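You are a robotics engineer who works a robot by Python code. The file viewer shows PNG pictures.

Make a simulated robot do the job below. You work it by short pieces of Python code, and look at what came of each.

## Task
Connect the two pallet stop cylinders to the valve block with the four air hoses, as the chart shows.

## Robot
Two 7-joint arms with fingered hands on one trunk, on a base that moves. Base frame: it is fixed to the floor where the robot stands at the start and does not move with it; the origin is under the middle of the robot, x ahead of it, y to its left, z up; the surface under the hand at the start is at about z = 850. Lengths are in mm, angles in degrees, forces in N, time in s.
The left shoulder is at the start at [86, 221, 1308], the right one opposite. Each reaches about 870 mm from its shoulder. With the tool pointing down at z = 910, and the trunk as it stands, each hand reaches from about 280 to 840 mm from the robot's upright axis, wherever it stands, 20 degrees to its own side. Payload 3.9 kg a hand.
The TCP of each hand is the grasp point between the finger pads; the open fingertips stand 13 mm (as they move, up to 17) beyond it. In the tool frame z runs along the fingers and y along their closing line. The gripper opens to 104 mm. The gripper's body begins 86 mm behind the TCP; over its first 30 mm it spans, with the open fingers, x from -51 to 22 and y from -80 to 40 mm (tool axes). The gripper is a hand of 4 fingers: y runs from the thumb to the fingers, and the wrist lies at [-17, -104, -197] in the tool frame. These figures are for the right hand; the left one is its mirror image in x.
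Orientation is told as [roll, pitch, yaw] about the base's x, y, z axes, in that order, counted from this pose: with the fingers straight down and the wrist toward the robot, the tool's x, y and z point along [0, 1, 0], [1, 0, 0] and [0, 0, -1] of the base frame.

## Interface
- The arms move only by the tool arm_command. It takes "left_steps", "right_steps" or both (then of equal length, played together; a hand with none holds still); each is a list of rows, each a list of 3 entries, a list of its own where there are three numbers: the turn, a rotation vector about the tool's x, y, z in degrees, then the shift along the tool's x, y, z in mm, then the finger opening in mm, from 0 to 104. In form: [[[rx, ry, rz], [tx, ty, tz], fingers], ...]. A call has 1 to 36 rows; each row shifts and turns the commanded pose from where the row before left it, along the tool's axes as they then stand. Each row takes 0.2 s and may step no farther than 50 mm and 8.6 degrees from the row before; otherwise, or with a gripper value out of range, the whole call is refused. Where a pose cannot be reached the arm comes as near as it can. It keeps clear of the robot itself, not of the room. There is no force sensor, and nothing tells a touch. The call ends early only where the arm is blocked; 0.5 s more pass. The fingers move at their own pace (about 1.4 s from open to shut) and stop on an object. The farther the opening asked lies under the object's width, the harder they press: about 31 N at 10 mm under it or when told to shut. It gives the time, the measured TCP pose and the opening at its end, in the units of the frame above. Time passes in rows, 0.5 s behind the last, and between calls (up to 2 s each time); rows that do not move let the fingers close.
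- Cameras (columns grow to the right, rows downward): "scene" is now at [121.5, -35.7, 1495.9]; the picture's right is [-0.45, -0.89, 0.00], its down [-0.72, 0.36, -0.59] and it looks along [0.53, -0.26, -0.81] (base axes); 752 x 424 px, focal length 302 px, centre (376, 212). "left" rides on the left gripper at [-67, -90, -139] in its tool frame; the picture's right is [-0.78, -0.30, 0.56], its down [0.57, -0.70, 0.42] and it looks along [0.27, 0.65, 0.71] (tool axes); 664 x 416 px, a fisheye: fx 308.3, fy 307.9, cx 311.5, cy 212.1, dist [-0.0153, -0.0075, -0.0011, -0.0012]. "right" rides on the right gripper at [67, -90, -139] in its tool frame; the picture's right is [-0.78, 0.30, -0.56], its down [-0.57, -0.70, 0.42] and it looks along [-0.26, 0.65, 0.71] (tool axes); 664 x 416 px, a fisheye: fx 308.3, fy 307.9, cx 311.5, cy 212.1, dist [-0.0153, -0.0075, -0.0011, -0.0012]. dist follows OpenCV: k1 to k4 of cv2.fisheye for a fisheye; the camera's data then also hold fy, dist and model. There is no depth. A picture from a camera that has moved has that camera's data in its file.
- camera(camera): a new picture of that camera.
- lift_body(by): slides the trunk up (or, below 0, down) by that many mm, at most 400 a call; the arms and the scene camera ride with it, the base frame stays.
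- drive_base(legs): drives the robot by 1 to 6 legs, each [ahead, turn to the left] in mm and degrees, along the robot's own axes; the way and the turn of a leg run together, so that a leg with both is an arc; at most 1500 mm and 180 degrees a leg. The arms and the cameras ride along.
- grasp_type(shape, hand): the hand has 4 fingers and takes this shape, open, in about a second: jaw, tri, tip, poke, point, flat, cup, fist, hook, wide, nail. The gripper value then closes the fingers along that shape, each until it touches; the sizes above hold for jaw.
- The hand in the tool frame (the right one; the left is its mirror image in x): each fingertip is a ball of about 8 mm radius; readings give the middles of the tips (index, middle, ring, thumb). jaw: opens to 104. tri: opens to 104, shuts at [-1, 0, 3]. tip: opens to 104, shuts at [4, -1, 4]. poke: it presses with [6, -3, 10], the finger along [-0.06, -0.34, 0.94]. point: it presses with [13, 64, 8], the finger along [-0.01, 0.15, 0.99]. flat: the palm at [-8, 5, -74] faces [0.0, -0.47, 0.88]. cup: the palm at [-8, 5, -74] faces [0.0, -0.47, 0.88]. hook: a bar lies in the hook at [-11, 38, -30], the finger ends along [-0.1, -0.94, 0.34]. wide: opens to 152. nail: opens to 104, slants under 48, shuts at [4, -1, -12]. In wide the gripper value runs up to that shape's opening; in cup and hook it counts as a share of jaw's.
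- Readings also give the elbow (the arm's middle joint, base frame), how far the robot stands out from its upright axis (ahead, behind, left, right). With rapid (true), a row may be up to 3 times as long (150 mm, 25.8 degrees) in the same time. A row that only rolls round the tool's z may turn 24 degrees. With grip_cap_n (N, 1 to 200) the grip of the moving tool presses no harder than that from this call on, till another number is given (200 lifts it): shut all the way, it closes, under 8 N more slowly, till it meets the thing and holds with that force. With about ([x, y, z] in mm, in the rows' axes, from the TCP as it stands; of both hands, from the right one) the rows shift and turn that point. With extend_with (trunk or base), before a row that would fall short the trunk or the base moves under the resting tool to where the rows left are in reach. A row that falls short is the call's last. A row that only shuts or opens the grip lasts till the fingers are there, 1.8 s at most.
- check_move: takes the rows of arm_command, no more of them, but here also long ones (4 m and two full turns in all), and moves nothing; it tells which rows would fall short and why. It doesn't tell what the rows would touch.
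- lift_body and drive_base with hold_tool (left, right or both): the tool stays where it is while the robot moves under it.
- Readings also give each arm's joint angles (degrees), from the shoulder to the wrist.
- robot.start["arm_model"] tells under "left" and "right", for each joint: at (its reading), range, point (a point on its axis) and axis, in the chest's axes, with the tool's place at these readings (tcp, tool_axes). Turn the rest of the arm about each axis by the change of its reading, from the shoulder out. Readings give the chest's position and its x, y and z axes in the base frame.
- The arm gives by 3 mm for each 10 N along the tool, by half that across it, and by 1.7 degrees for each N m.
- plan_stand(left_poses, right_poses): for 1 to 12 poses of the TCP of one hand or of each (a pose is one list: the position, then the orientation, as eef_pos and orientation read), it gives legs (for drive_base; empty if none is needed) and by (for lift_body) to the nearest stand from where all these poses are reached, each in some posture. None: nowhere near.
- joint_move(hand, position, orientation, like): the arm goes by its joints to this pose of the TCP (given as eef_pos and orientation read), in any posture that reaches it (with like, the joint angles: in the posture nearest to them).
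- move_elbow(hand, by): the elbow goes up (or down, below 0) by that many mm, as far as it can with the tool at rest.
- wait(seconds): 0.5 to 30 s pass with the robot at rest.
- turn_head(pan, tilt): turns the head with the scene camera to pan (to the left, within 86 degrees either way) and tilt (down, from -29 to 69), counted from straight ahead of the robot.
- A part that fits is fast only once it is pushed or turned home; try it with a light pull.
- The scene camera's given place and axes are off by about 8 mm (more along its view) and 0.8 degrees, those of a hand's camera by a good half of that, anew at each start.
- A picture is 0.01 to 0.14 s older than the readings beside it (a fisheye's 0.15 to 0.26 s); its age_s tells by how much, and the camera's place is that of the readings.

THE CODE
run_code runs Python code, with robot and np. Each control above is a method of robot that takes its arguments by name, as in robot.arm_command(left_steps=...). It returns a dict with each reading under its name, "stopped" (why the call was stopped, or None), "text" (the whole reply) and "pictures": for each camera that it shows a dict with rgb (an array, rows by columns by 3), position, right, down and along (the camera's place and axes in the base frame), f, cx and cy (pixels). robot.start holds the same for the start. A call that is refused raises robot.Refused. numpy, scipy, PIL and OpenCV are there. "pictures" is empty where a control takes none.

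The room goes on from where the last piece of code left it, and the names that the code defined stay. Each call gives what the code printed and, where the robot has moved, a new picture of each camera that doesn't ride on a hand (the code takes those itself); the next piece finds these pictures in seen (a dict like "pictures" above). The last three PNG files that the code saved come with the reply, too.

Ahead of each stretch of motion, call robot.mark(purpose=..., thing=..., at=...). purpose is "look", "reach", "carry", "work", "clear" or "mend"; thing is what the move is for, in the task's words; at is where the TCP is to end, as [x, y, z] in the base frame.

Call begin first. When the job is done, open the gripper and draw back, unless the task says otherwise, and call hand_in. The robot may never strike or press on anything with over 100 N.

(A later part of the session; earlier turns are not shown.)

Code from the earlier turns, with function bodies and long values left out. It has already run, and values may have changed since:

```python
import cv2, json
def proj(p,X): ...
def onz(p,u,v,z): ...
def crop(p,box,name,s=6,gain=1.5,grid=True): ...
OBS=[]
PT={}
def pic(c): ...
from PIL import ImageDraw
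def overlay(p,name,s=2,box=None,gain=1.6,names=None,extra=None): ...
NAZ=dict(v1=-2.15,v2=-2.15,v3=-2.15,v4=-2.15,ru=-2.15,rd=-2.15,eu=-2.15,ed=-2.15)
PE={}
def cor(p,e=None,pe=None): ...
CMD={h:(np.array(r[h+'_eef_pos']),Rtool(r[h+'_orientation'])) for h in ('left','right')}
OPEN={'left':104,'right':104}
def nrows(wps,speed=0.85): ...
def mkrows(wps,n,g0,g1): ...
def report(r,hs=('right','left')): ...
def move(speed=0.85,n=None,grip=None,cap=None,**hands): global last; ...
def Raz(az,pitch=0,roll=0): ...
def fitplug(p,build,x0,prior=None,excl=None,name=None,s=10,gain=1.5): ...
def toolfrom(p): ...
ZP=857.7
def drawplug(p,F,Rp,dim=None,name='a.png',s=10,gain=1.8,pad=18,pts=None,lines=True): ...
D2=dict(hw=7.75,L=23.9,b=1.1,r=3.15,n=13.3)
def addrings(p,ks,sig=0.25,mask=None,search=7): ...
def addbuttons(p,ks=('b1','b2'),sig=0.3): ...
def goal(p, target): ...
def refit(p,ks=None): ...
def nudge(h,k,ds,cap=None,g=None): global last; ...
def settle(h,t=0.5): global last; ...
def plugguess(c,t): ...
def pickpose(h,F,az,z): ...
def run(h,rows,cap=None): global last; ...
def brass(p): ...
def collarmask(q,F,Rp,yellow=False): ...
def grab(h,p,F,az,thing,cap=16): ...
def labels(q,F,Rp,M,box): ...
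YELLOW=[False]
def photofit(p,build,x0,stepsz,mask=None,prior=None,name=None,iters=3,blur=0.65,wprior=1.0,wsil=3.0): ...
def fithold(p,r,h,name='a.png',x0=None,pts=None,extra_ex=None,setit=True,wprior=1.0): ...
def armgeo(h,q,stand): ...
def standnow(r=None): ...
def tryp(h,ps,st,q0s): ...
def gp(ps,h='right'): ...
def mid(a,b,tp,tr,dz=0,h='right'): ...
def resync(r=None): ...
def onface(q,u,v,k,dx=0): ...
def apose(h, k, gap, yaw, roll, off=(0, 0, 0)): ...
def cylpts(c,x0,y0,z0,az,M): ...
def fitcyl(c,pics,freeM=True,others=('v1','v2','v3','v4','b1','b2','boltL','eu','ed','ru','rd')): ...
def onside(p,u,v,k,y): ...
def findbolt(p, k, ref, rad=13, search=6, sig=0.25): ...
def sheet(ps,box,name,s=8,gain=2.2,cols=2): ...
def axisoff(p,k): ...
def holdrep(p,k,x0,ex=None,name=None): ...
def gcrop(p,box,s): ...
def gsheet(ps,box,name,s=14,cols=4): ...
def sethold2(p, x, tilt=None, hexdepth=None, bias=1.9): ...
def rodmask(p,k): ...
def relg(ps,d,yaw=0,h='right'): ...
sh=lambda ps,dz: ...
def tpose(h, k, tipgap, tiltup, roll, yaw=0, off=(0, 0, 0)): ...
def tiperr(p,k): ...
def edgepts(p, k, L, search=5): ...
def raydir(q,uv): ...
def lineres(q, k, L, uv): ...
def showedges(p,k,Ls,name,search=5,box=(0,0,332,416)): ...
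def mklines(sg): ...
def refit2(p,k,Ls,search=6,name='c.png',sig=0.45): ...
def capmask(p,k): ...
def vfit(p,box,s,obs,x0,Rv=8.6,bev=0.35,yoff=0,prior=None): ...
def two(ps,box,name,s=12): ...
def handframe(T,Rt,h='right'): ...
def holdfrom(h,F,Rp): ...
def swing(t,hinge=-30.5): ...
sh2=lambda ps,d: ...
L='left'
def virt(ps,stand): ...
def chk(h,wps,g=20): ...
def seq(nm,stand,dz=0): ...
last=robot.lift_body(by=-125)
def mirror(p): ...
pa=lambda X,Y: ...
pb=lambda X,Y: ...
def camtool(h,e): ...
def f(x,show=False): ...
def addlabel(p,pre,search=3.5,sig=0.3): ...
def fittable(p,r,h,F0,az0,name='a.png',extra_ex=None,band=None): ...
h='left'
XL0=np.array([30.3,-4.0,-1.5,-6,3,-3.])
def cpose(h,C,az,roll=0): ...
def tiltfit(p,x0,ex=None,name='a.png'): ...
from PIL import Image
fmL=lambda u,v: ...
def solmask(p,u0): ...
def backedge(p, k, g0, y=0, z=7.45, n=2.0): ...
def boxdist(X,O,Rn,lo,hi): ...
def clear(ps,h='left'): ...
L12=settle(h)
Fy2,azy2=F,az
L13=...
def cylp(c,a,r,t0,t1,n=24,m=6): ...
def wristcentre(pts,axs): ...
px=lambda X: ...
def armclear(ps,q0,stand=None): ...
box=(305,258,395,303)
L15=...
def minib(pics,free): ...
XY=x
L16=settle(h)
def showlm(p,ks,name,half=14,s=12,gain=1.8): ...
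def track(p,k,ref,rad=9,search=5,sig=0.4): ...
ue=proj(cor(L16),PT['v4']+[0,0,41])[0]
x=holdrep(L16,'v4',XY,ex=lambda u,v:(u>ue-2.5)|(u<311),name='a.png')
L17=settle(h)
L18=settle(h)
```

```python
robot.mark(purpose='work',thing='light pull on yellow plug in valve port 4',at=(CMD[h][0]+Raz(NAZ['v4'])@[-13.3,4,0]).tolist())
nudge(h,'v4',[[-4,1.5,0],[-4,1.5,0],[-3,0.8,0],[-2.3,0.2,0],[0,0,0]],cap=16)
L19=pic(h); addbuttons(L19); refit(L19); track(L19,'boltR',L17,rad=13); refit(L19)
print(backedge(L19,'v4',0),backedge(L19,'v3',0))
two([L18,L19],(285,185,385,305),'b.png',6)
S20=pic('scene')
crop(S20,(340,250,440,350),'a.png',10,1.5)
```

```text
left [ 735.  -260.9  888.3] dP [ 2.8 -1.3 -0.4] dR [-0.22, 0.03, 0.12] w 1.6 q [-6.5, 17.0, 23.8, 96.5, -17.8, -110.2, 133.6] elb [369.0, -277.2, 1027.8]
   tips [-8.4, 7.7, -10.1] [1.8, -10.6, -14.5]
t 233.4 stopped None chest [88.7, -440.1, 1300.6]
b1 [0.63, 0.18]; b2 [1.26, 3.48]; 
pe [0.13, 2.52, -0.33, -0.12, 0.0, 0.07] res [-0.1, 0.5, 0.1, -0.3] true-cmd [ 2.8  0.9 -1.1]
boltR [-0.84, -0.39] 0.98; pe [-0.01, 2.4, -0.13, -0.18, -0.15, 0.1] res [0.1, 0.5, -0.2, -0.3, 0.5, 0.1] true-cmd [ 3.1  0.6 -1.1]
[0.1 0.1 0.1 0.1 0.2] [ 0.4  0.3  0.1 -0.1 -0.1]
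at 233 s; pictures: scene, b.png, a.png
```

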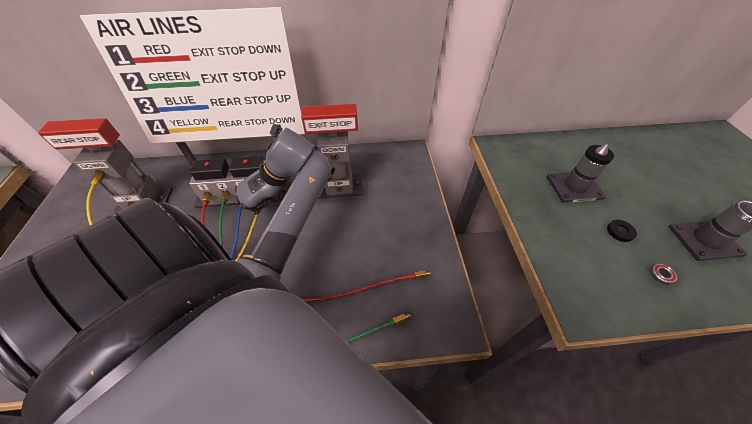

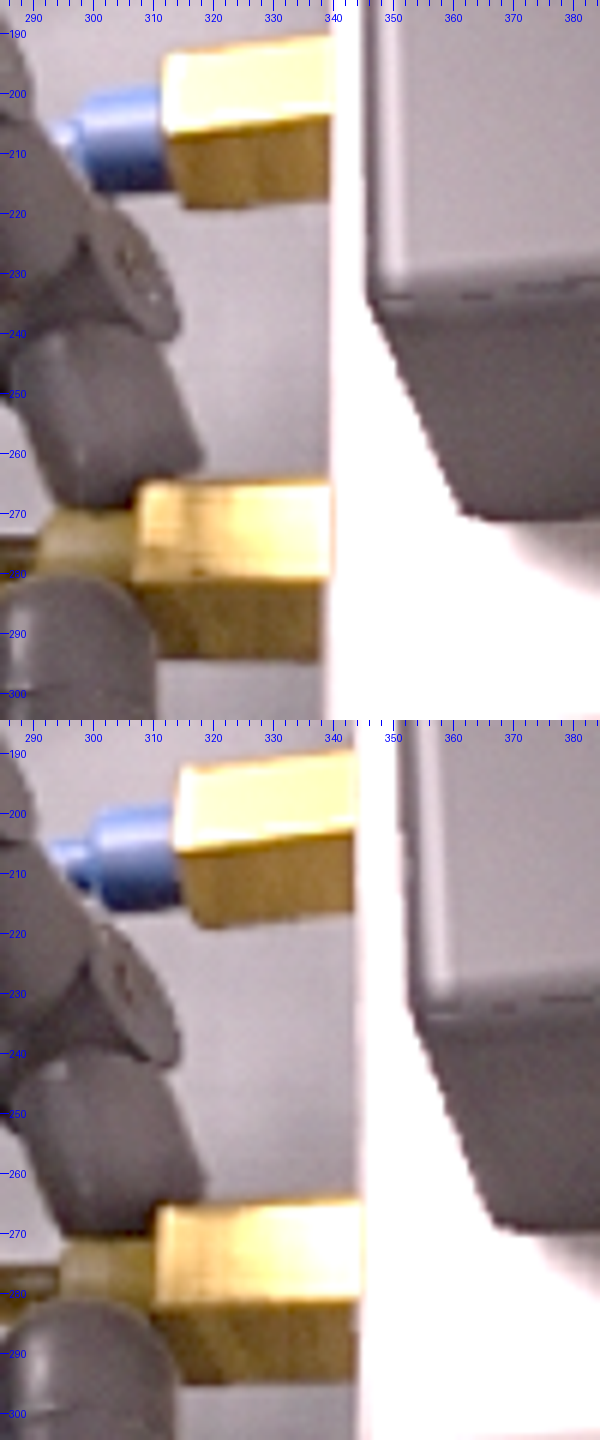

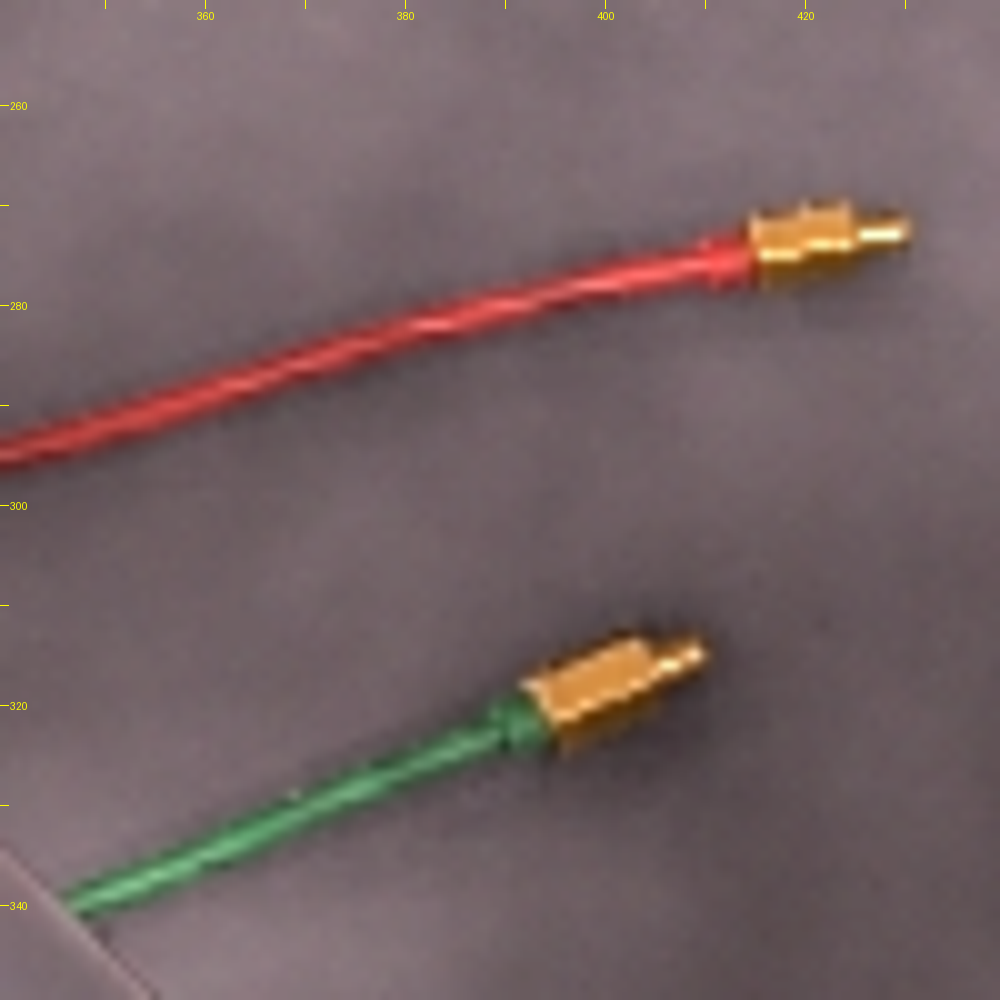

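```python
q=cor(S20)
Fg,azg=plugguess(onz(q,390.7,322.2,ZP),onz(q,410.4,314.4,ZP)); Fr,azr=plugguess(onz(q,411.8,275.4,ZP),onz(q,430.8,272.2,ZP)); print(Fg,azg,Fr,azr)
for uv in [(346,340),(340,295),(303,299)]: print(onz(q,*uv,853))
Rn=Raz(NAZ['v4'])
r0=(CMD[h][0]+Rn@[2.6,0,0],CMD[h][1])
r1=relg(r0,Rn@[-11,0,1],h=L); r2=relg(r0,Rn@[-28,-2,17],-9,h=L); r3=relg(r0,Rn@[-65,-35,50],-32,h=L)
hv=pickpose(h,Fg,azg,ZP+25); hv=(hv[0]+[-0.7,0,0.5],hv[1])
r4=cpose(h,[590,-440,935],-76); r5=(hv[0]+[25,10,28],hv[1])
for w in [r1,r2,r3,r4,r5,hv]: print(np.round(gp(w,h)),armclear(w,[-22,13,20,112,-17,-100,125]))
pk=pickpose(h,Fg,azg,855)
print(chk(h,[r0,r1,r2,r3,r4,r5,hv,pk]))
ROLL=12
w1=cpose(h,[460,-535,885],-74,3); w2=cpose(h,[560,-505,892],-55,7); w3=cpose(h,[640,-465,888],-30,10); ap=apose(h,'eu',45,-16,ROLL); hm=tpose(h,'eu',-22,0,ROLL)
print(chk(h,[r0,r1,r2,r3,r4,r5,hv,pk,hv,w1,w2,w3,ap,hm]))
for w in [w1,w2,w3,ap,tpose(h,'eu',3.5,0,ROLL),tpose(h,'eu',-15,0,ROLL),tpose(h,'eu',-15,-6,ROLL)]: print(np.round(gp(w,h)),clear(w)[0],armclear(w,[-22,13,20,112,-17,-100,125]))
```

```text
[ 406.1 -569.9  857.7] -76.50863706916824 [ 496.8 -634.4  857.7] -87.39828457048749
[ 377.9 -447.6  853. ]
[ 472.9 -441.3  853. ]
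[ 474.5 -361.4  853. ]
[ 724. -260.  903.] ({'wcyl': 41, 'wred': 51, 'fcyl': 41, 'fred': 57, 'acyl': 72, 'ared': 88}, [2.0, 3.0, 38.0, 96.0, -37.0, -104.0, 120.0], np.float64(0.0), 'minz', 129)
[ 707. -262.  919.] ({'wcyl': 80, 'wred': 87, 'fcyl': 79, 'fred': 93, 'acyl': 110, 'ared': 124}, [-6.0, 3.0, 32.0, 106.0, -32.0, -103.0, 115.0], np.float64(0.0), 'minz', 141)
[ 669. -293.  952.] ({'wcyl': 170, 'wred': 158, 'fcyl': 176, 'fred': 183, 'acyl': 201, 'ared': 208}, [-27.0, 15.0, 15.0, 126.0, -16.0, -103.0, 114.0], np.float64(0.0), 'minz', 174)
[ 592. -439.  937.] ({'wcyl': 243, 'wred': 245, 'fcyl': 275, 'fred': 287, 'acyl': 298, 'ared': 311}, [-34.0, 2.0, -5.0, 135.0, -29.0, -84.0, 87.0], np.float64(0.1), 'minz', 172)
[ 424. -532.  911.] ({'wcyl': 408, 'wred': 422, 'fcyl': 468, 'fred': 485, 'acyl': 471, 'ared': 488}, [-38.0, 22.0, -47.0, 132.0, -50.0, -90.0, 126.0], np.float64(0.0), 'minz', 144)
[ 399. -542.  883.] ({'wcyl': 431, 'wred': 447, 'fcyl': 493, 'fred': 512, 'acyl': 495, 'ared': 515}, [-38.0, 19.0, -50.0, 125.0, -52.0, -89.0, 131.0], np.float64(0.0), 'minz', 116)
every row is in reach
every row is in reach
[ 462. -534.  887.] {'wrist': 419, 'mid': 377, 'cam': 360, 'back': 303, 'knuckle': 268, 'thumb': 345} ({'wcyl': 368, 'wred': 382, 'fcyl': 430, 'fred': 447, 'acyl': 434, 'ared': 452}, [-31.0, 15.0, -40.0, 124.0, -45.0, -96.0, 125.0], np.float64(0.0), 'minz', 124)
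[ 561. -503.  894.] {'wrist': 324, 'mid': 284, 'cam': 246, 'back': 224, 'knuckle': 188, 'thumb': 237} ({'wcyl': 272, 'wred': 284, 'fcyl': 330, 'fred': 345, 'acyl': 337, 'ared': 354}, [-22.0, 9.0, -24.0, 117.0, -41.0, -103.0, 127.0], np.float64(0.0), 'minz', 115)
[ 640. -463.  890.] {'wrist': 222, 'mid': 191, 'cam': 128, 'back': 162, 'knuckle': 133, 'thumb': 134} ({'wcyl': 171, 'wred': 179, 'fcyl': 221, 'fred': 234, 'acyl': 235, 'ared': 251}, [-7.0, -7.0, 2.0, 101.0, -52.0, -103.0, 126.0], np.float64(0.0), 'minz', 102)
[ 686. -447.  883.] {'wrist': 162, 'mid': 134, 'cam': 68, 'back': 121, 'knuckle': 98, 'thumb': 76} ({'wcyl': 110, 'wred': 116, 'fcyl': 162, 'fred': 177, 'acyl': 176, 'ared': 193}, [6.0, -9.0, 17.0, 88.0, -56.0, -103.0, 130.0], np.float64(0.0), 'minz', 93)
[ 712. -456.  883.] {'wrist': 123, 'mid': 96, 'cam': 49, 'back': 94, 'knuckle': 80, 'thumb': 37} ({'wcyl': 76, 'wred': 73, 'fcyl': 135, 'fred': 145, 'acyl': 144, 'ared': 154}, [25.0, -12.0, 38.0, 72.0, -66.0, -104.0, 139.0], np.float64(0.0), 'minz', 95)
[ 730. -456.  883.] {'wrist': 111, 'mid': 81, 'cam': 48, 'back': 75, 'knuckle': 62, 'thumb': 23} ({'wcyl': 67, 'wred': 62, 'fcyl': 126, 'fred': 136, 'acyl': 132, 'ared': 142}, [27.0, -9.0, 40.0, 68.0, -65.0, -104.0, 139.0], np.float64(0.0), 'minz', 95)
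[ 731. -457.  887.] {'wrist': 99, 'mid': 73, 'cam': 48, 'back': 67, 'knuckle': 58, 'thumb': 21} ({'wcyl': 61, 'wred': 51, 'fcyl': 120, 'fred': 125, 'acyl': 125, 'ared': 130}, [35.0, -10.0, 50.0, 63.0, -72.0, -104.0, 134.0], np.float64(0.0), 'minz', 102)
at 233 s; pictures: scene
```

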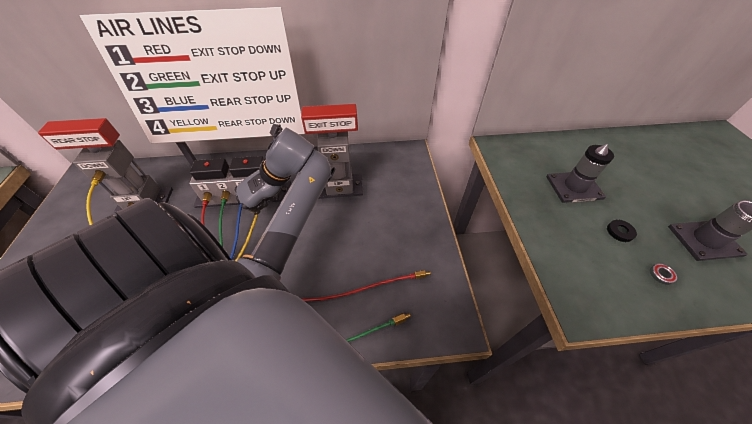

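```python
R=CMD[h][1]
rel_rows=[[[0,0,0],(R.T@(Rn@[2.6,0,0])).tolist(),0],[[0,0,0],[0,0,0],16]]
wp=[r0,r1,r2,r3,r4,r5,hv]; n=nrows(wp,0.8); rows=mkrows(wp,n,16,22)
for r in rows[:4]: r[2]=16
txt=robot.check_move(left_steps=rel_rows+rows)['text'].split('\n')[0]; print(n,txt)
if 'every row' in txt:
    robot.mark(purpose='clear',thing='yellow hose plug in valve port 4',at=r2[0].tolist())
    run(h,rel_rows); CMD[h]=r0; report(last,[h])
    robot.mark(purpose='reach',thing='green hose free plug',at=hv[0].tolist())
    run(h,rows); CMD[h]=hv; OPEN[h]=22; report(last,[h])
    L20=settle(h); YELLOW[0]=False
    overlay(L20,'a.png',2,names=['eu','ed','v1','v2','v3','v4','b1','b2'],extra={'Fg':Fg,'Fr':Fr})
```

```text
20 every row is in reach
left [ 735.  -260.5  889. ] dP [ 0.2 -0.8  0.3] dR [-0.13, 0.07, 0.02] w 17.9 q [-6.4, 17.1, 23.7, 96.2, -17.8, -110.0, 133.5] elb [368.9, -274.8, 1026.1]
   tips [-8.5, 14.3, -12.5] [-0.8, -18.0, -13.4]
t 234.6 stopped None chest [88.2, -440.2, 1300.6]
left [ 401.  -543.6  868.7] dP [ 1.1 -1.8 -1.2] dR [-0.12, -0.15, 0.19] w 21.8 q [-41.2, 14.4, -47.3, 124.2, -55.8, -84.4, 127.4] elb [200.5, -185.1, 1077.6]
   tips [-9.0, 18.2, -12.3] [-0.7, -19.3, -13.3]
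t 238.9 stopped None chest [88.3, -439.8, 1300.7]
left [ 401.  -543.3  868.7] dP [ 1.1 -1.5 -1.2] dR [-0.22, 0.02, 0.09] w 21.8 q [-41.2, 14.5, -47.3, 124.3, -55.7, -84.4, 127.3] elb [200.5, -185.1, 1077.6]
   tips [-9.0, 18.2, -12.3] [-0.7, -19.3, -13.3]
t 239.4 stopped None chest [88.4, -439.8, 1300.7]
   chest x-axis [0.6575, -0.7534, -0.0001]
at 239 s; pictures: scene, a.png
```

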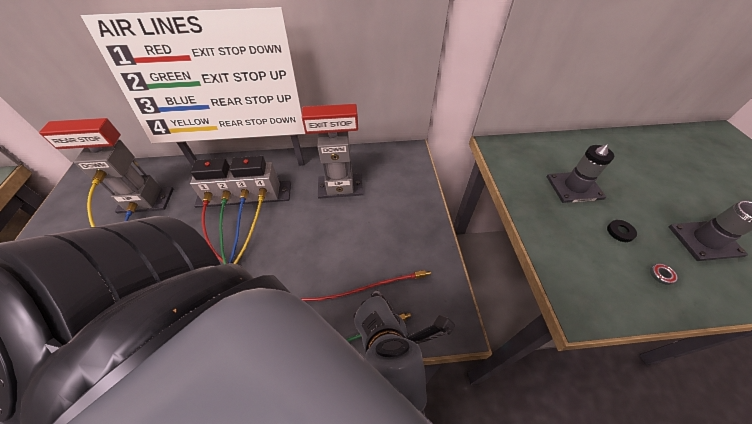

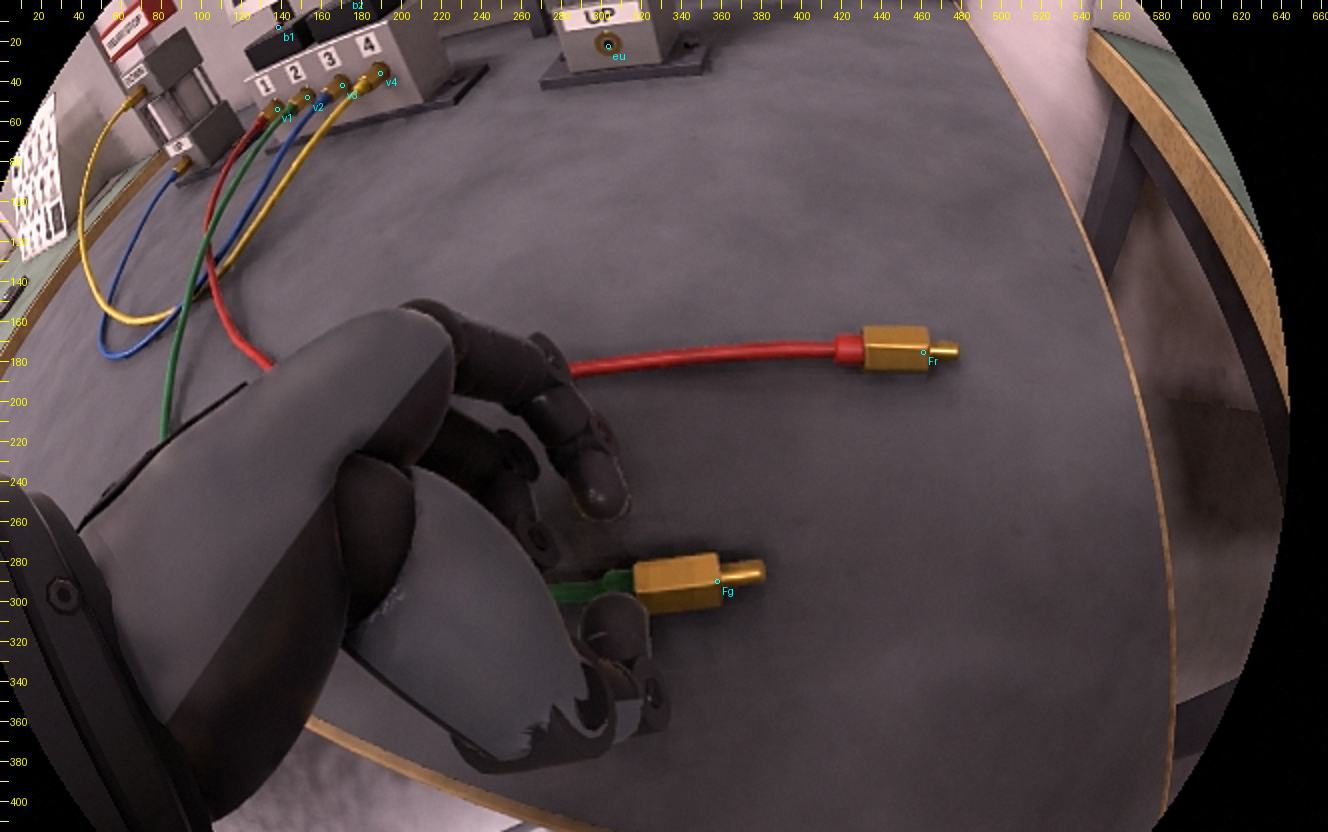

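```python
addrings(L20,['eu']); refit(L20)
F,az=fittable(L20,last,h,Fg+[1.5,0,0],azg+1,name='a.png')
print(F,az)
bb=lambda x:(np.array([x[0],x[1],ZP]),Raz(x[2]),None)
xr,e=fitplug(L20,bb,[Fr[0]+1,Fr[1]-1,azr]); print(xr,e); drawplug(L20,*bb(xr),name='b.png')
# height check: free z
for z0 in [ZP]:
    xz,e,sd=photofit(L20,lambda x:(np.array([x[0],x[1],x[3]]),Raz(x[2]),D2),[F[0],F[1],az,ZP],[.2,.2,.7,.3],mask=lambda u,v:(u<316)|(np.hypot(u-307,v-312)<19),iters=2); print(xz,e)
```

```text
eu [0.02, -1.4] 0.98 True; 
pe [-0.32, 0.13, -0.82, -0.03, 0.14, 0.03] res [-0.0, 0.2] true-cmd [ 1.5 -2.3 -2. ]
table fit [406.53, -570.54, -75.19] 0.173 [406.59, -570.46, -75.36] 0.213
[ 406.6 -570.5  857.7] -75.27445841949756
[ 496.1 -635.6  -88. ] 0.1277697490710204
[ 405.7 -570.9  -75.4  860.2] 0.19474794614022972
at 239 s; pictures: a.png, b.png
```

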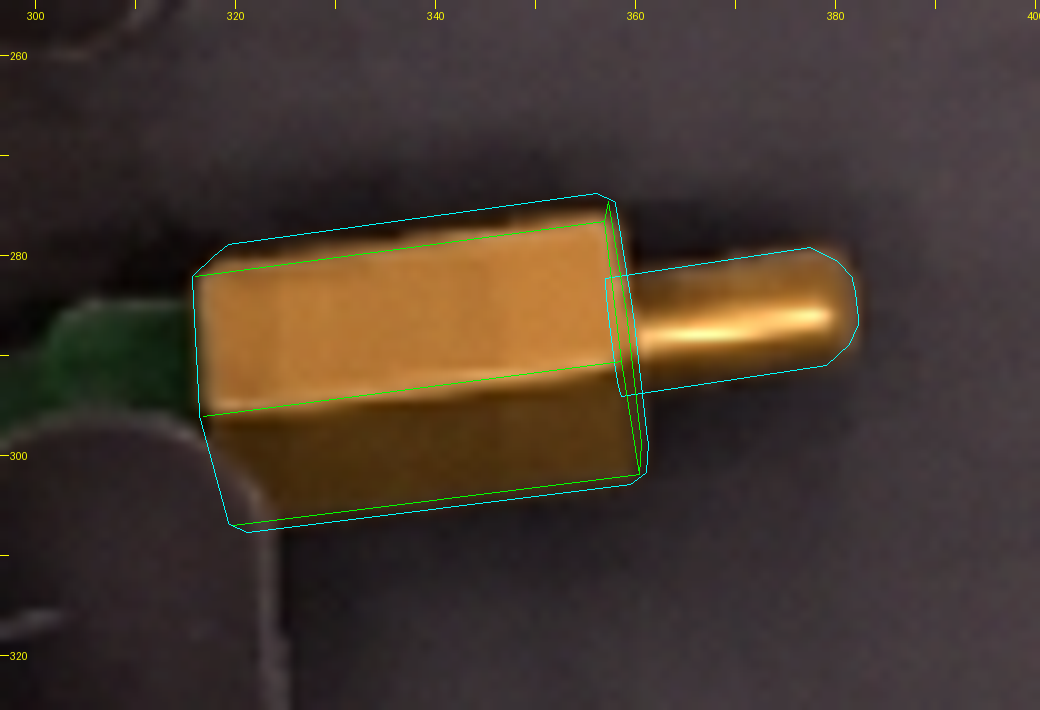

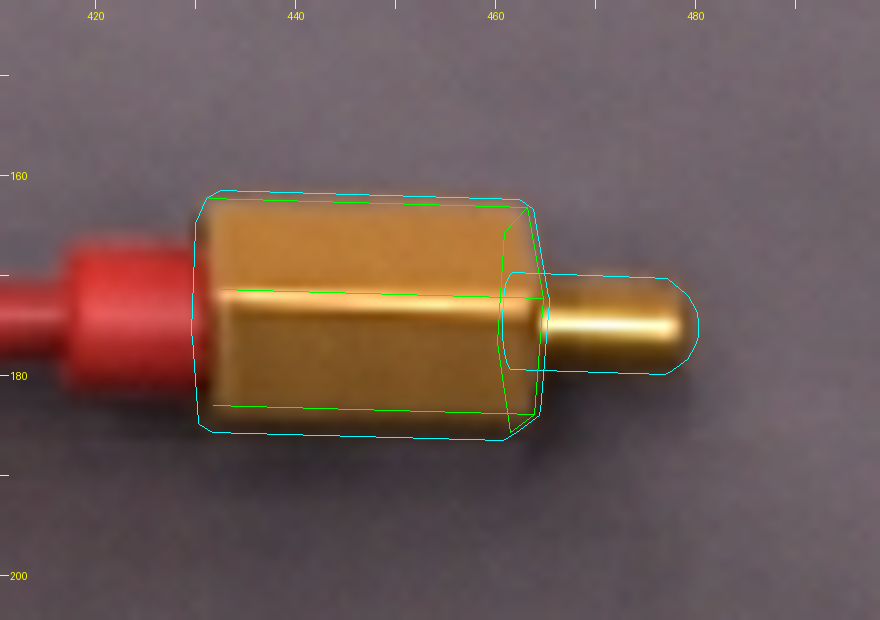

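```python
xz2,e,sd=photofit(L12,lambda x:(np.array([x[0],x[1],x[3]]),Raz(x[2]),D2),[Fy2[0],Fy2[1],azy2,ZP],[.2,.2,.7,.3],mask=lambda u,v:(u<316)|(np.hypot(u-307,v-312)<19),iters=2); print(xz2,e)
PE[id(L20)][2]=-0.35
F,az=fittable(L20,last,h,F,az,name=None); Fr2,azr2=bb(xr)[0],xr[2]
grab(h,L20,F,az,'green hose free plug')
L21=settle(h); addrings(L21,['eu']); refit(L21)
x,F_,Rp_=fithold(L21,last,h,'a.png',x0=np.array(XL0,float),setit=False)
two([L13,L21],(280,245,400,320),'b.png',8)
```

```text
[ 660.8 -504.6  -84.5  859.3] 0.19189192840728506
table fit [406.68, -570.47, -75.22] 0.179 [406.75, -570.36, -75.38] 0.221
left [ 400.7 -540.7  846.7] dP [ 1.5 -0.5  1.2] dR [-0.15, 0.0, -0.23] w 8.5 q [-40.2, 14.5, -46.7, 119.9, -55.1, -83.1, 130.8] elb [206.6, -184.7, 1072.6]
   tips [-7.7, 7.5, -12.5] [0.0, -14.9, -14.1]
t 241.8 stopped None chest [88.3, -439.7, 1300.9]
left [ 400.2 -541.4  858.8] dP [ 1.  -1.2 -0.7] dR [-0.15, 0.0, -0.23] w 4.8 q [-40.9, 14.5, -47.1, 122.4, -55.6, -84.4, 129.1] elb [207.5, -182.7, 1072.9]
   tips [-7.8, 6.4, -11.8] [0.2, -12.5, -13.9]
t 243.0 stopped None chest [88.4, -439.7, 1301.0]
left [ 400.3 -541.6  858.9] dP [ 1.1 -1.4 -0.6] dR [-0.15, 0.0, -0.23] w 4.8 q [-40.9, 14.5, -47.1, 122.4, -55.6, -84.4, 129.1] elb [207.5, -182.7, 1072.9]
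   tips [-7.8, 6.4, -11.8] [0.2, -12.5, -13.9]
t 243.5 stopped None chest [88.4, -439.7, 1301.0]
   chest x-axis [0.6575, -0.7534, -0.0001]
eu [-0.35, -0.63] 0.99 True; 
pe [-0.09, -0.14, -0.42, -0.03, 0.07, -0.02] res [0.0, 0.1] true-cmd [ 1.5 -1.7 -2.1]
hold [30.36, -4.04, 0.59, -4.52, 2.75, -0.9] 0.209 prior [-3.79, -0.25]
at 244 s; pictures: scene, a.png, b.png
```

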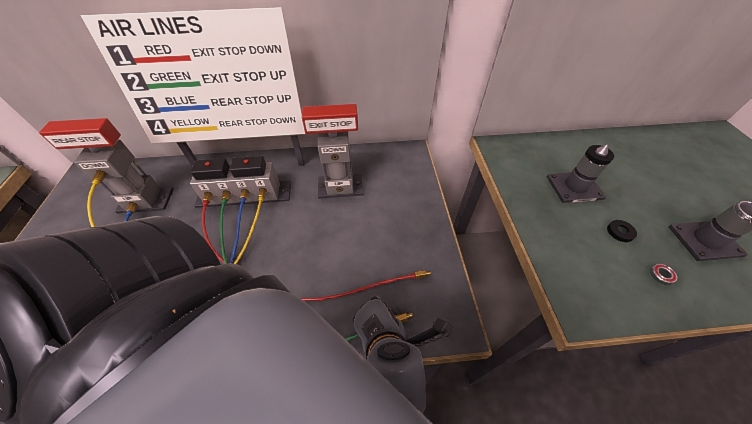

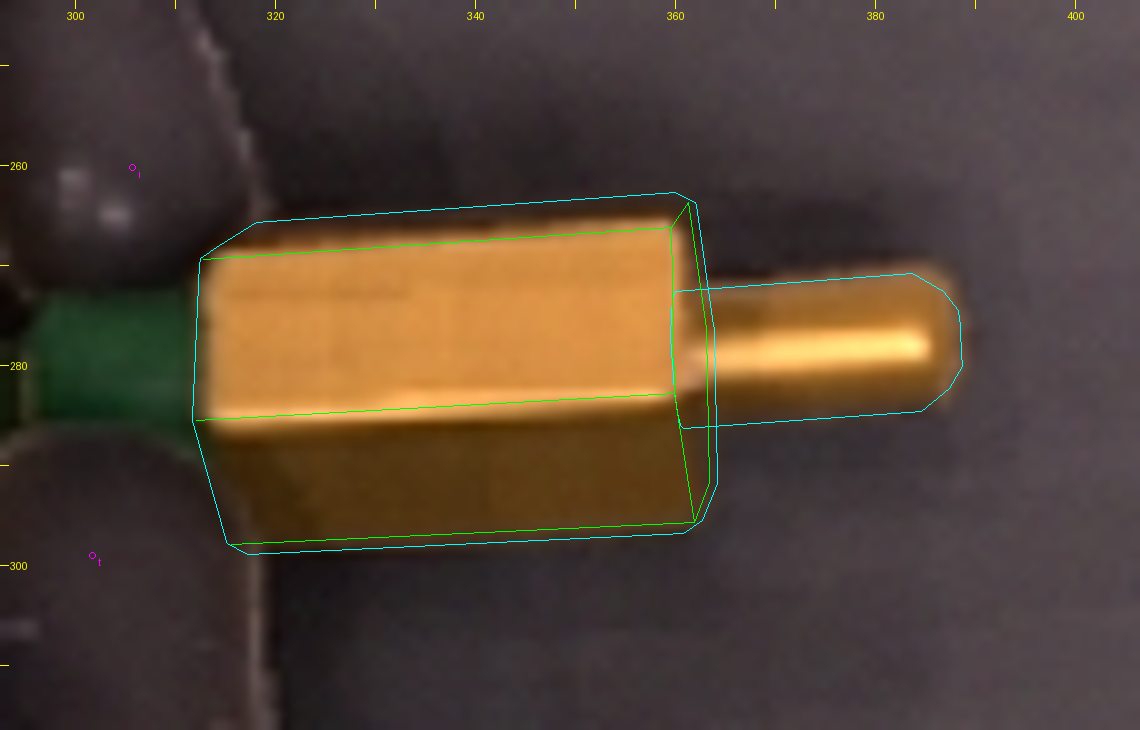

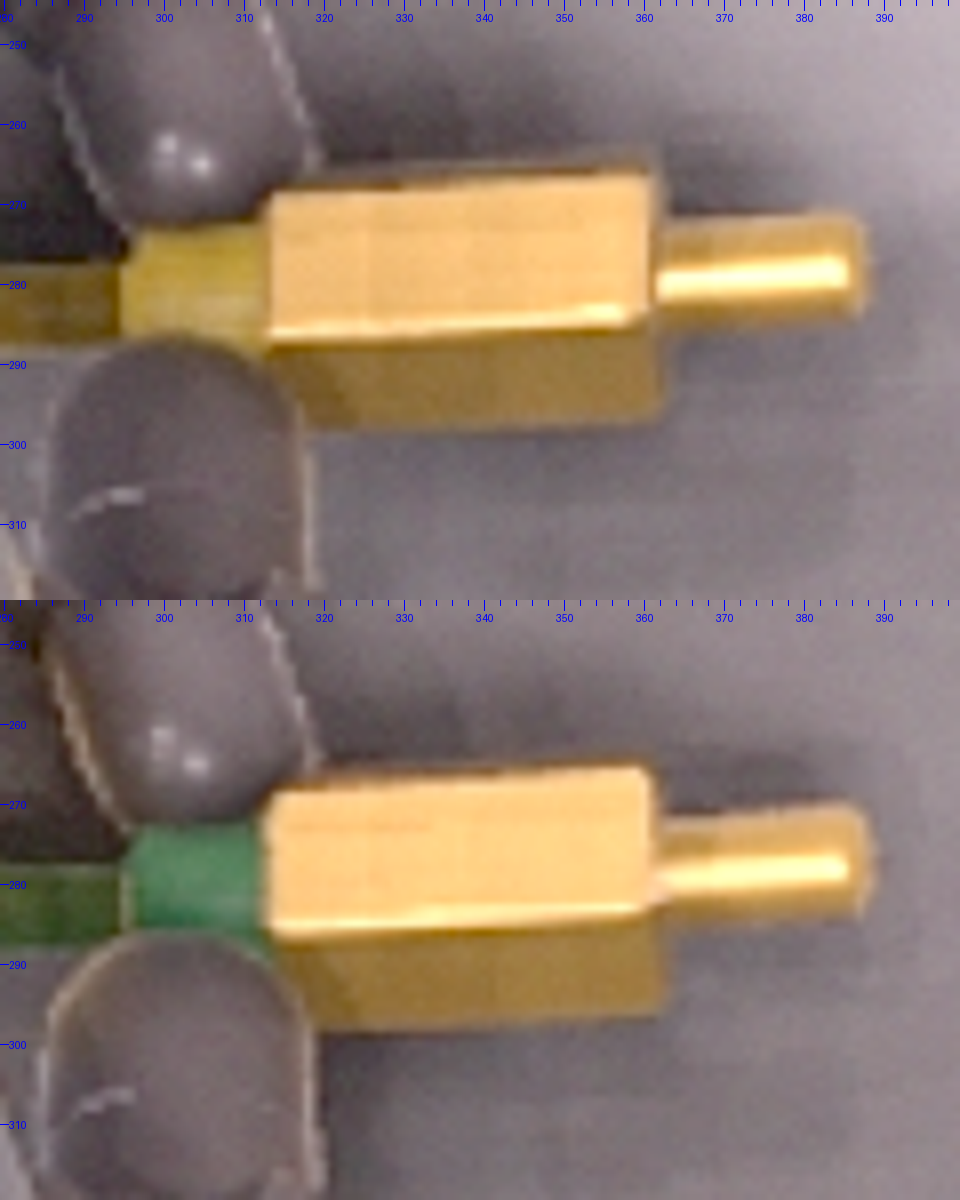

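```python
XG=x
sethold2(L21,x,hexdepth=-1.3+17.5*np.sin(np.radians(4.5)))
ROLL=12
w1=goal(L21,cpose(h,[455,-535,882],-70,3)); w2=goal(L21,cpose(h,[555,-505,885],-52,7)); w3=goal(L21,cpose(h,[640,-463,884],-30,10)); ap=goal(L21,apose(h,'eu',45,-16,ROLL,off=(0,0,0.5)))
wp=[CMD[h],w1,w2,w3,ap]; n=nrows(wp,0.55); rows=mkrows(wp,n,0,0)
txt=robot.check_move(left_steps=rows)['text'].split('\n')[0]; print(n,txt)
if 'every row' in txt:
    robot.mark(purpose='carry',thing='green hose plug to exit stop UP port',at=ap[0].tolist())
    move(left=[w1,w2,w3,ap],speed=0.55)
    L22=settle(h); addrings(L22,['eu']); refit(L22); addlabel(L22,'elU'); refit(L22)
    overlay(L22,'b.png',2,names=[k for k in PT if k[0]=='e']+['b1','b2','boltR','vcT','vpF'])
    x=holdrep(L22,'eu',XG,name='a.png')
    two([L21,L22],box,'c.png',11)
```

```text
e [0.0, -0.34, 0.94] fit tilt 4.1 hexdepth 1.07 -> [30.25, -3.72, -0.35] yaw -4.5 pitch 2.8
17 every row is in reach
left [ 684.8 -442.9  872.3] dP [ 0.7 -1.3 -0.5] dR [-0.3, -0.04, -0.11] w 4.4 q [-0.8, 7.0, -0.3, 92.7, -36.6, -112.6, 140.4] elb [345.9, -343.1, 1011.7]
   tips [-7.8, 6.4, -11.8] [0.2, -12.5, -13.9]
t 247.2 stopped None chest [88.4, -440.0, 1300.6]
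left [ 684.8 -443.   872.7] dP [ 0.7 -1.4 -0.1] dR [-0.3, -0.14, -0.12] w 4.4 q [-0.8, 7.0, -0.4, 92.8, -36.7, -112.6, 140.5] elb [345.9, -343.1, 1011.7]
   tips [-7.8, 6.4, -11.8] [0.2, -12.5, -13.9]
t 247.7 stopped None chest [88.4, -439.9, 1300.6]
   chest x-axis [0.6575, -0.7534, -0.0002]
eu [1.09, 4.05] 0.97 True; 
pe [0.19, 1.68, 0.94, 0.1, -0.03, 0.02] res [-0.0, -0.1] true-cmd [ 0.4 -0.8  0.4]
elUa [0.3, 0.1] elUb [0.3, 0.7] elUc [0.1, 0.2] elUd [-0.5, -1.2] 
pe [0.39, 2.52, 0.71, -0.13, -0.04, 0.02] res [-0.1, -0.0, -1.0, -1.3, -0.2, -1.0, 0.1, 0.5, 1.5, 3.2] true-cmd [ 0.6 -0.5 -0.2]
hold [30.26, -3.28, -0.78, -4.25, 3.81, -4.15] 0.309 prior [-2.39, -1.53]
   front [-45.86, 1.68, 2.27] tip [-33.08, -1.97, 2.62] collar [-73.73, 9.66, 1.49] yaw -16.0 pitch 1.5 | axis ([2.1, -10.94, -2.13], 'yaw 11.1 pitch -1.0')
at 248 s; pictures: scene, b.png, a.png, c.png
```

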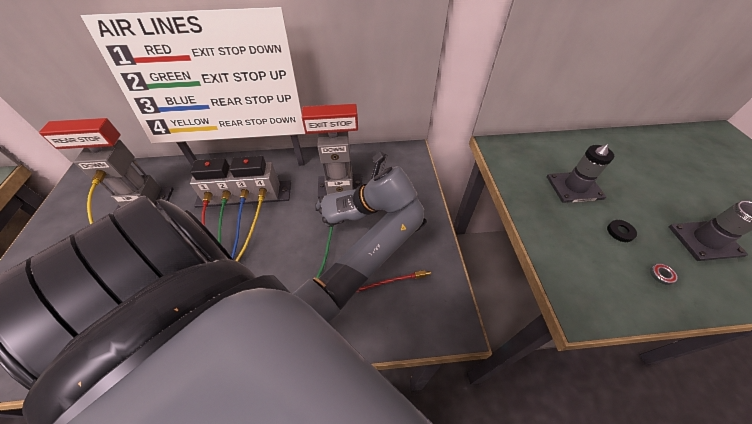

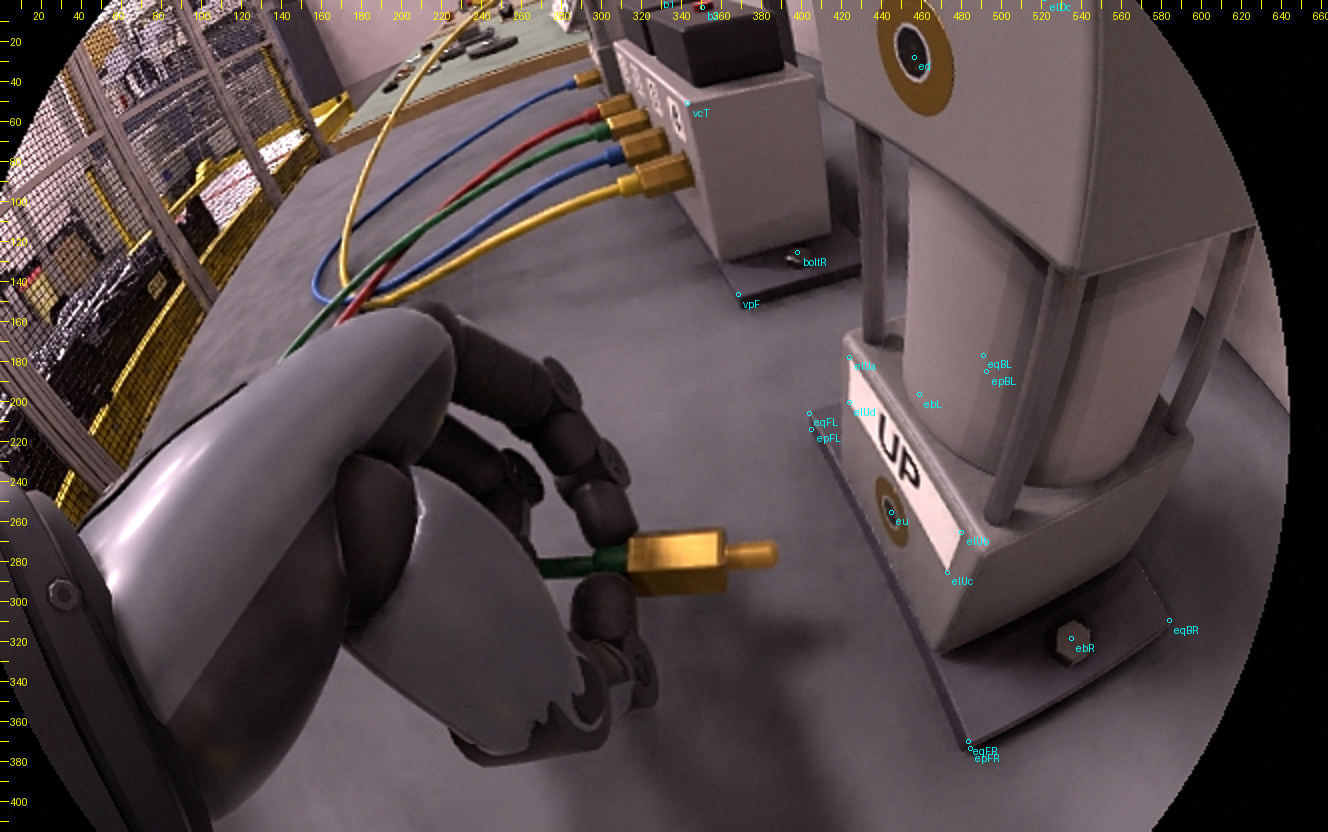

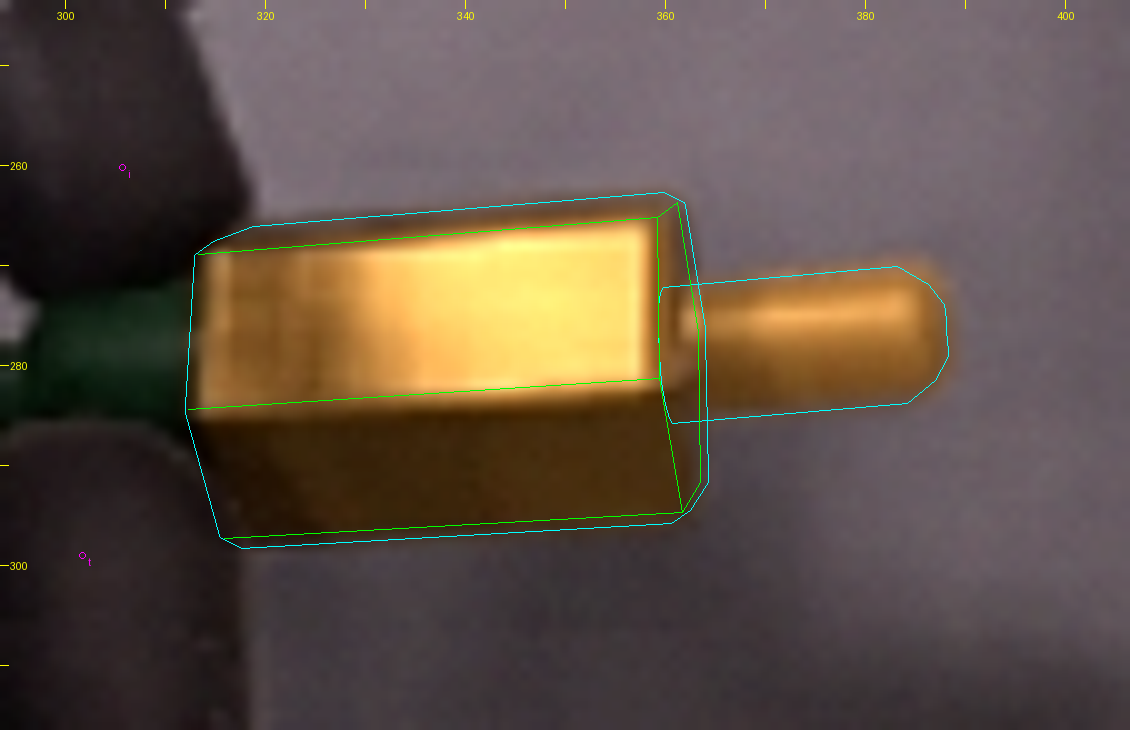

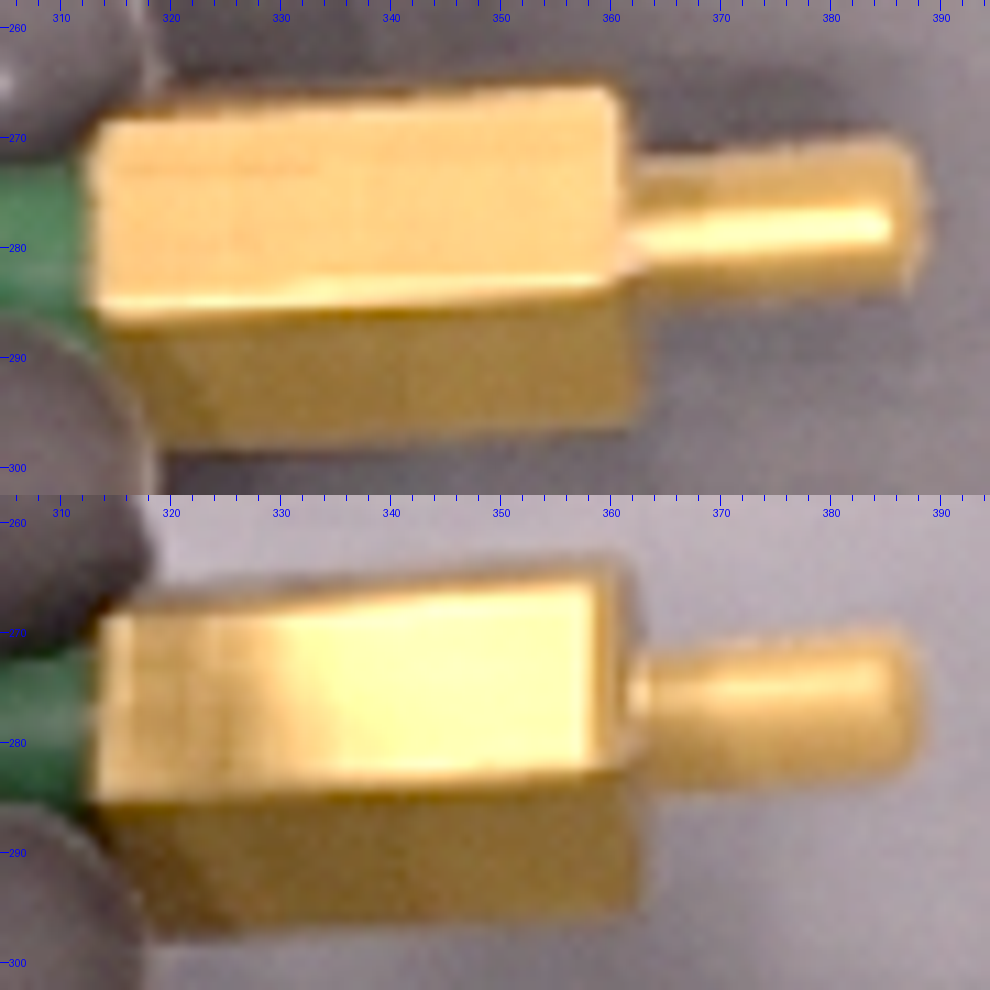

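```python
addrings(L22,['ed'],search=9)
OBS[:]=[o for o in OBS if not(o[0] is L22 and o[1].startswith('elU'))]
refit(L22)
ks=['ebR','eqFR','eqBR','eqFL']
showlm(L22,ks,'a.png',gain=2.4); showlm(L13,ks,'b.png',gain=2.4); showlm(L22,['elUa','elUb','elUc','elUd'],'c.png',gain=1.3)
```

```text
ed [-0.81, -2.52] 0.97 True; 
pe [0.65, 2.49, -0.44, 0.08, -0.06, 0.02] res [0.0, -0.2, -0.0, 0.1] true-cmd [ 1.   0.  -1.1]
{'ebR': [535.7, 319.2], 'eqFR': [484.1, 371.0], 'eqBR': [585.0, 310.1], 'eqFL': [404.0, 206.2]}
{'ebR': [366.0, 116.0], 'eqFR': [383.5, 152.9], 'eqBR': [379.0, 93.2], 'eqFL': [227.6, 165.9]}
{'elUa': [424.2, 177.7], 'elUb': [480.6, 265.3], 'elUc': [473.4, 285.5], 'elUd': [424.0, 200.6]}
at 248 s; pictures: a.png, b.png, c.png
```

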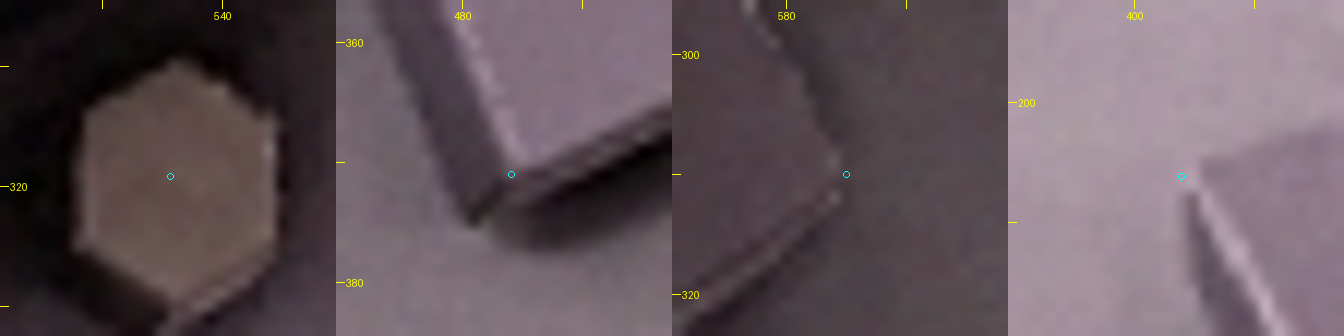

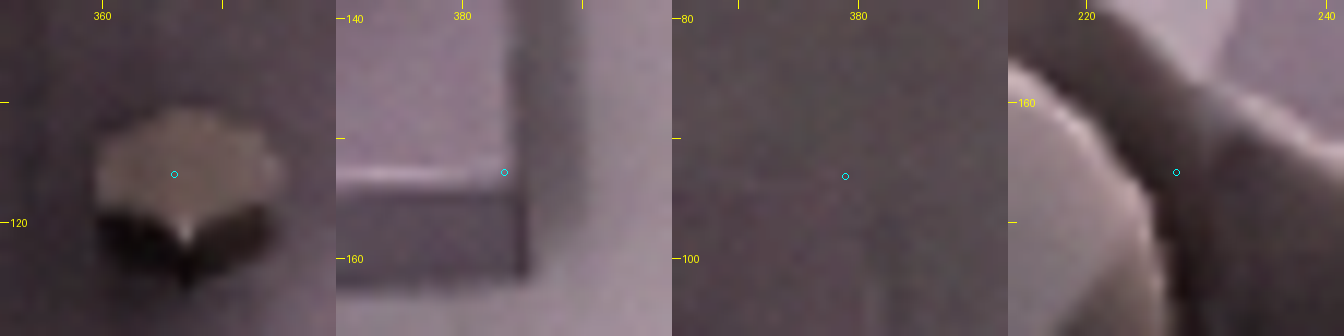

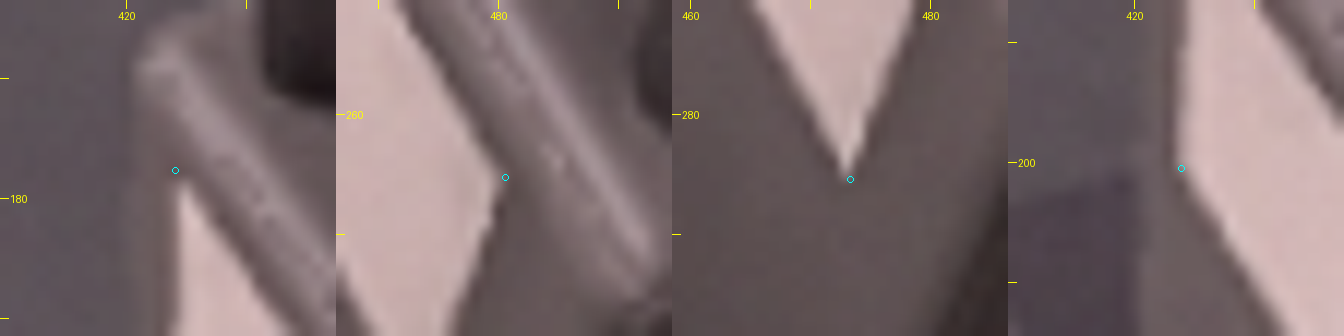

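```python
for p,k,u,v in [(L22,'ebR',536.2,319.6),(L22,'eqFR',484.6,371.8),(L13,'ebR',367.2,115.9),(L13,'eqFR',384.3,153.3),(L12,'ebR',360.3,130.7),(L12,'eqFR',377.2,167.5)]: OBS.append((p,k,u,v,0.4))
addrings(L12,['ed'])
print(PT['ebR'],PT['eqFR'])
minib([L12,L13,L22],['ebR','eqFR'])
XG=x
sethold2(L22,XG,bias=1.5); tiperr(L22,'eu')
pr=goal(L22,tpose(h,'eu',3.5,1.0,ROLL,-1,off=(0,0,-0.2))); m_=mid(CMD[h],pr,.6,.65,h=h)
print(clear(pr),armclear((pr[0]+[22,0,0],pr[1]),last['left_joint angles']))
txt=chk(h,[m_,pr,(pr[0]+[27,-5,0],pr[1])],0); print(txt)
```

```text
ed [-0.76, -0.97] 0.98 True; 
[ 794.7 -510.4  863.3] [ 756.  -520.7  858.9]
pe [2.11, 0.54, -1.21, 0.01, -0.13, 0.12]
pe [1.5, 0.93, -0.8, 0.09, -0.01, 0.01]
pe [0.68, 2.31, -0.49, 0.12, -0.08, 0.09]
ebR [ 795.1 -510.8  862.9]
eqFR [ 756.5 -521.   857.9]
[('b1', [0.1, -0.0]), ('b2', [-0.0, -0.0]), ('eu', [-0.1, -0.1]), ('v4', [-0.1, 0.1]), ('elUa', [-0.2, -0.1]), ('elUb', [0.1, -0.3]), ('elUc', [0.2, 0.1]), ('elUd', [-0.2, 0.1]), ('eu', [0.0, 0.1]), ('v4', [-0.0, 0.0]), ('b1', [0.0, -0.1]), ('b2', [0.2, -0.1]), ('elUa', [-0.2, -0.2]), ('elUb', [0.0, -0.1]), ('elUc', [0.1, 0.0]), ('elUd', [0.3, 0.1]), ('eu', [0.0, -0.1]), ('ed', [-0.0, 0.0]), ('ebR', [0.1, 0.2]), ('eqFR', [-0.1, -0.2]), ('ebR', [-0.4, 0.1]), ('eqFR', [0.0, 0.1]), ('ebR', [0.0, -0.2]), ('eqFR', [0.2, -0.1]), ('ed', [0.2, 0.2])]
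e [0.0, -0.34, 0.94] fit tilt 5.0 hexdepth -0.67 -> [30.43, -3.77, 0.63] yaw -4.3 pitch 3.8
tip end [-32.63, -1.51, 2.96] collar [-73.4, 9.2, 1.9] yaw -15.9 pitch 1.5
({'wrist': 131, 'mid': 102, 'cam': 50, 'back': 98, 'knuckle': 81, 'thumb': 42}, array([ 666., -595., 1036.])) ({'wcyl': 68, 'wred': 64, 'fcyl': 126, 'fred': 138, 'acyl': 133, 'ared': 145}, [23.0, -8.0, 34.0, 70.0, -61.0, -104.0, 139.0], np.float64(0.0), 'minz', 94)
every row is in reach
at 248 s; pictures: scene
```

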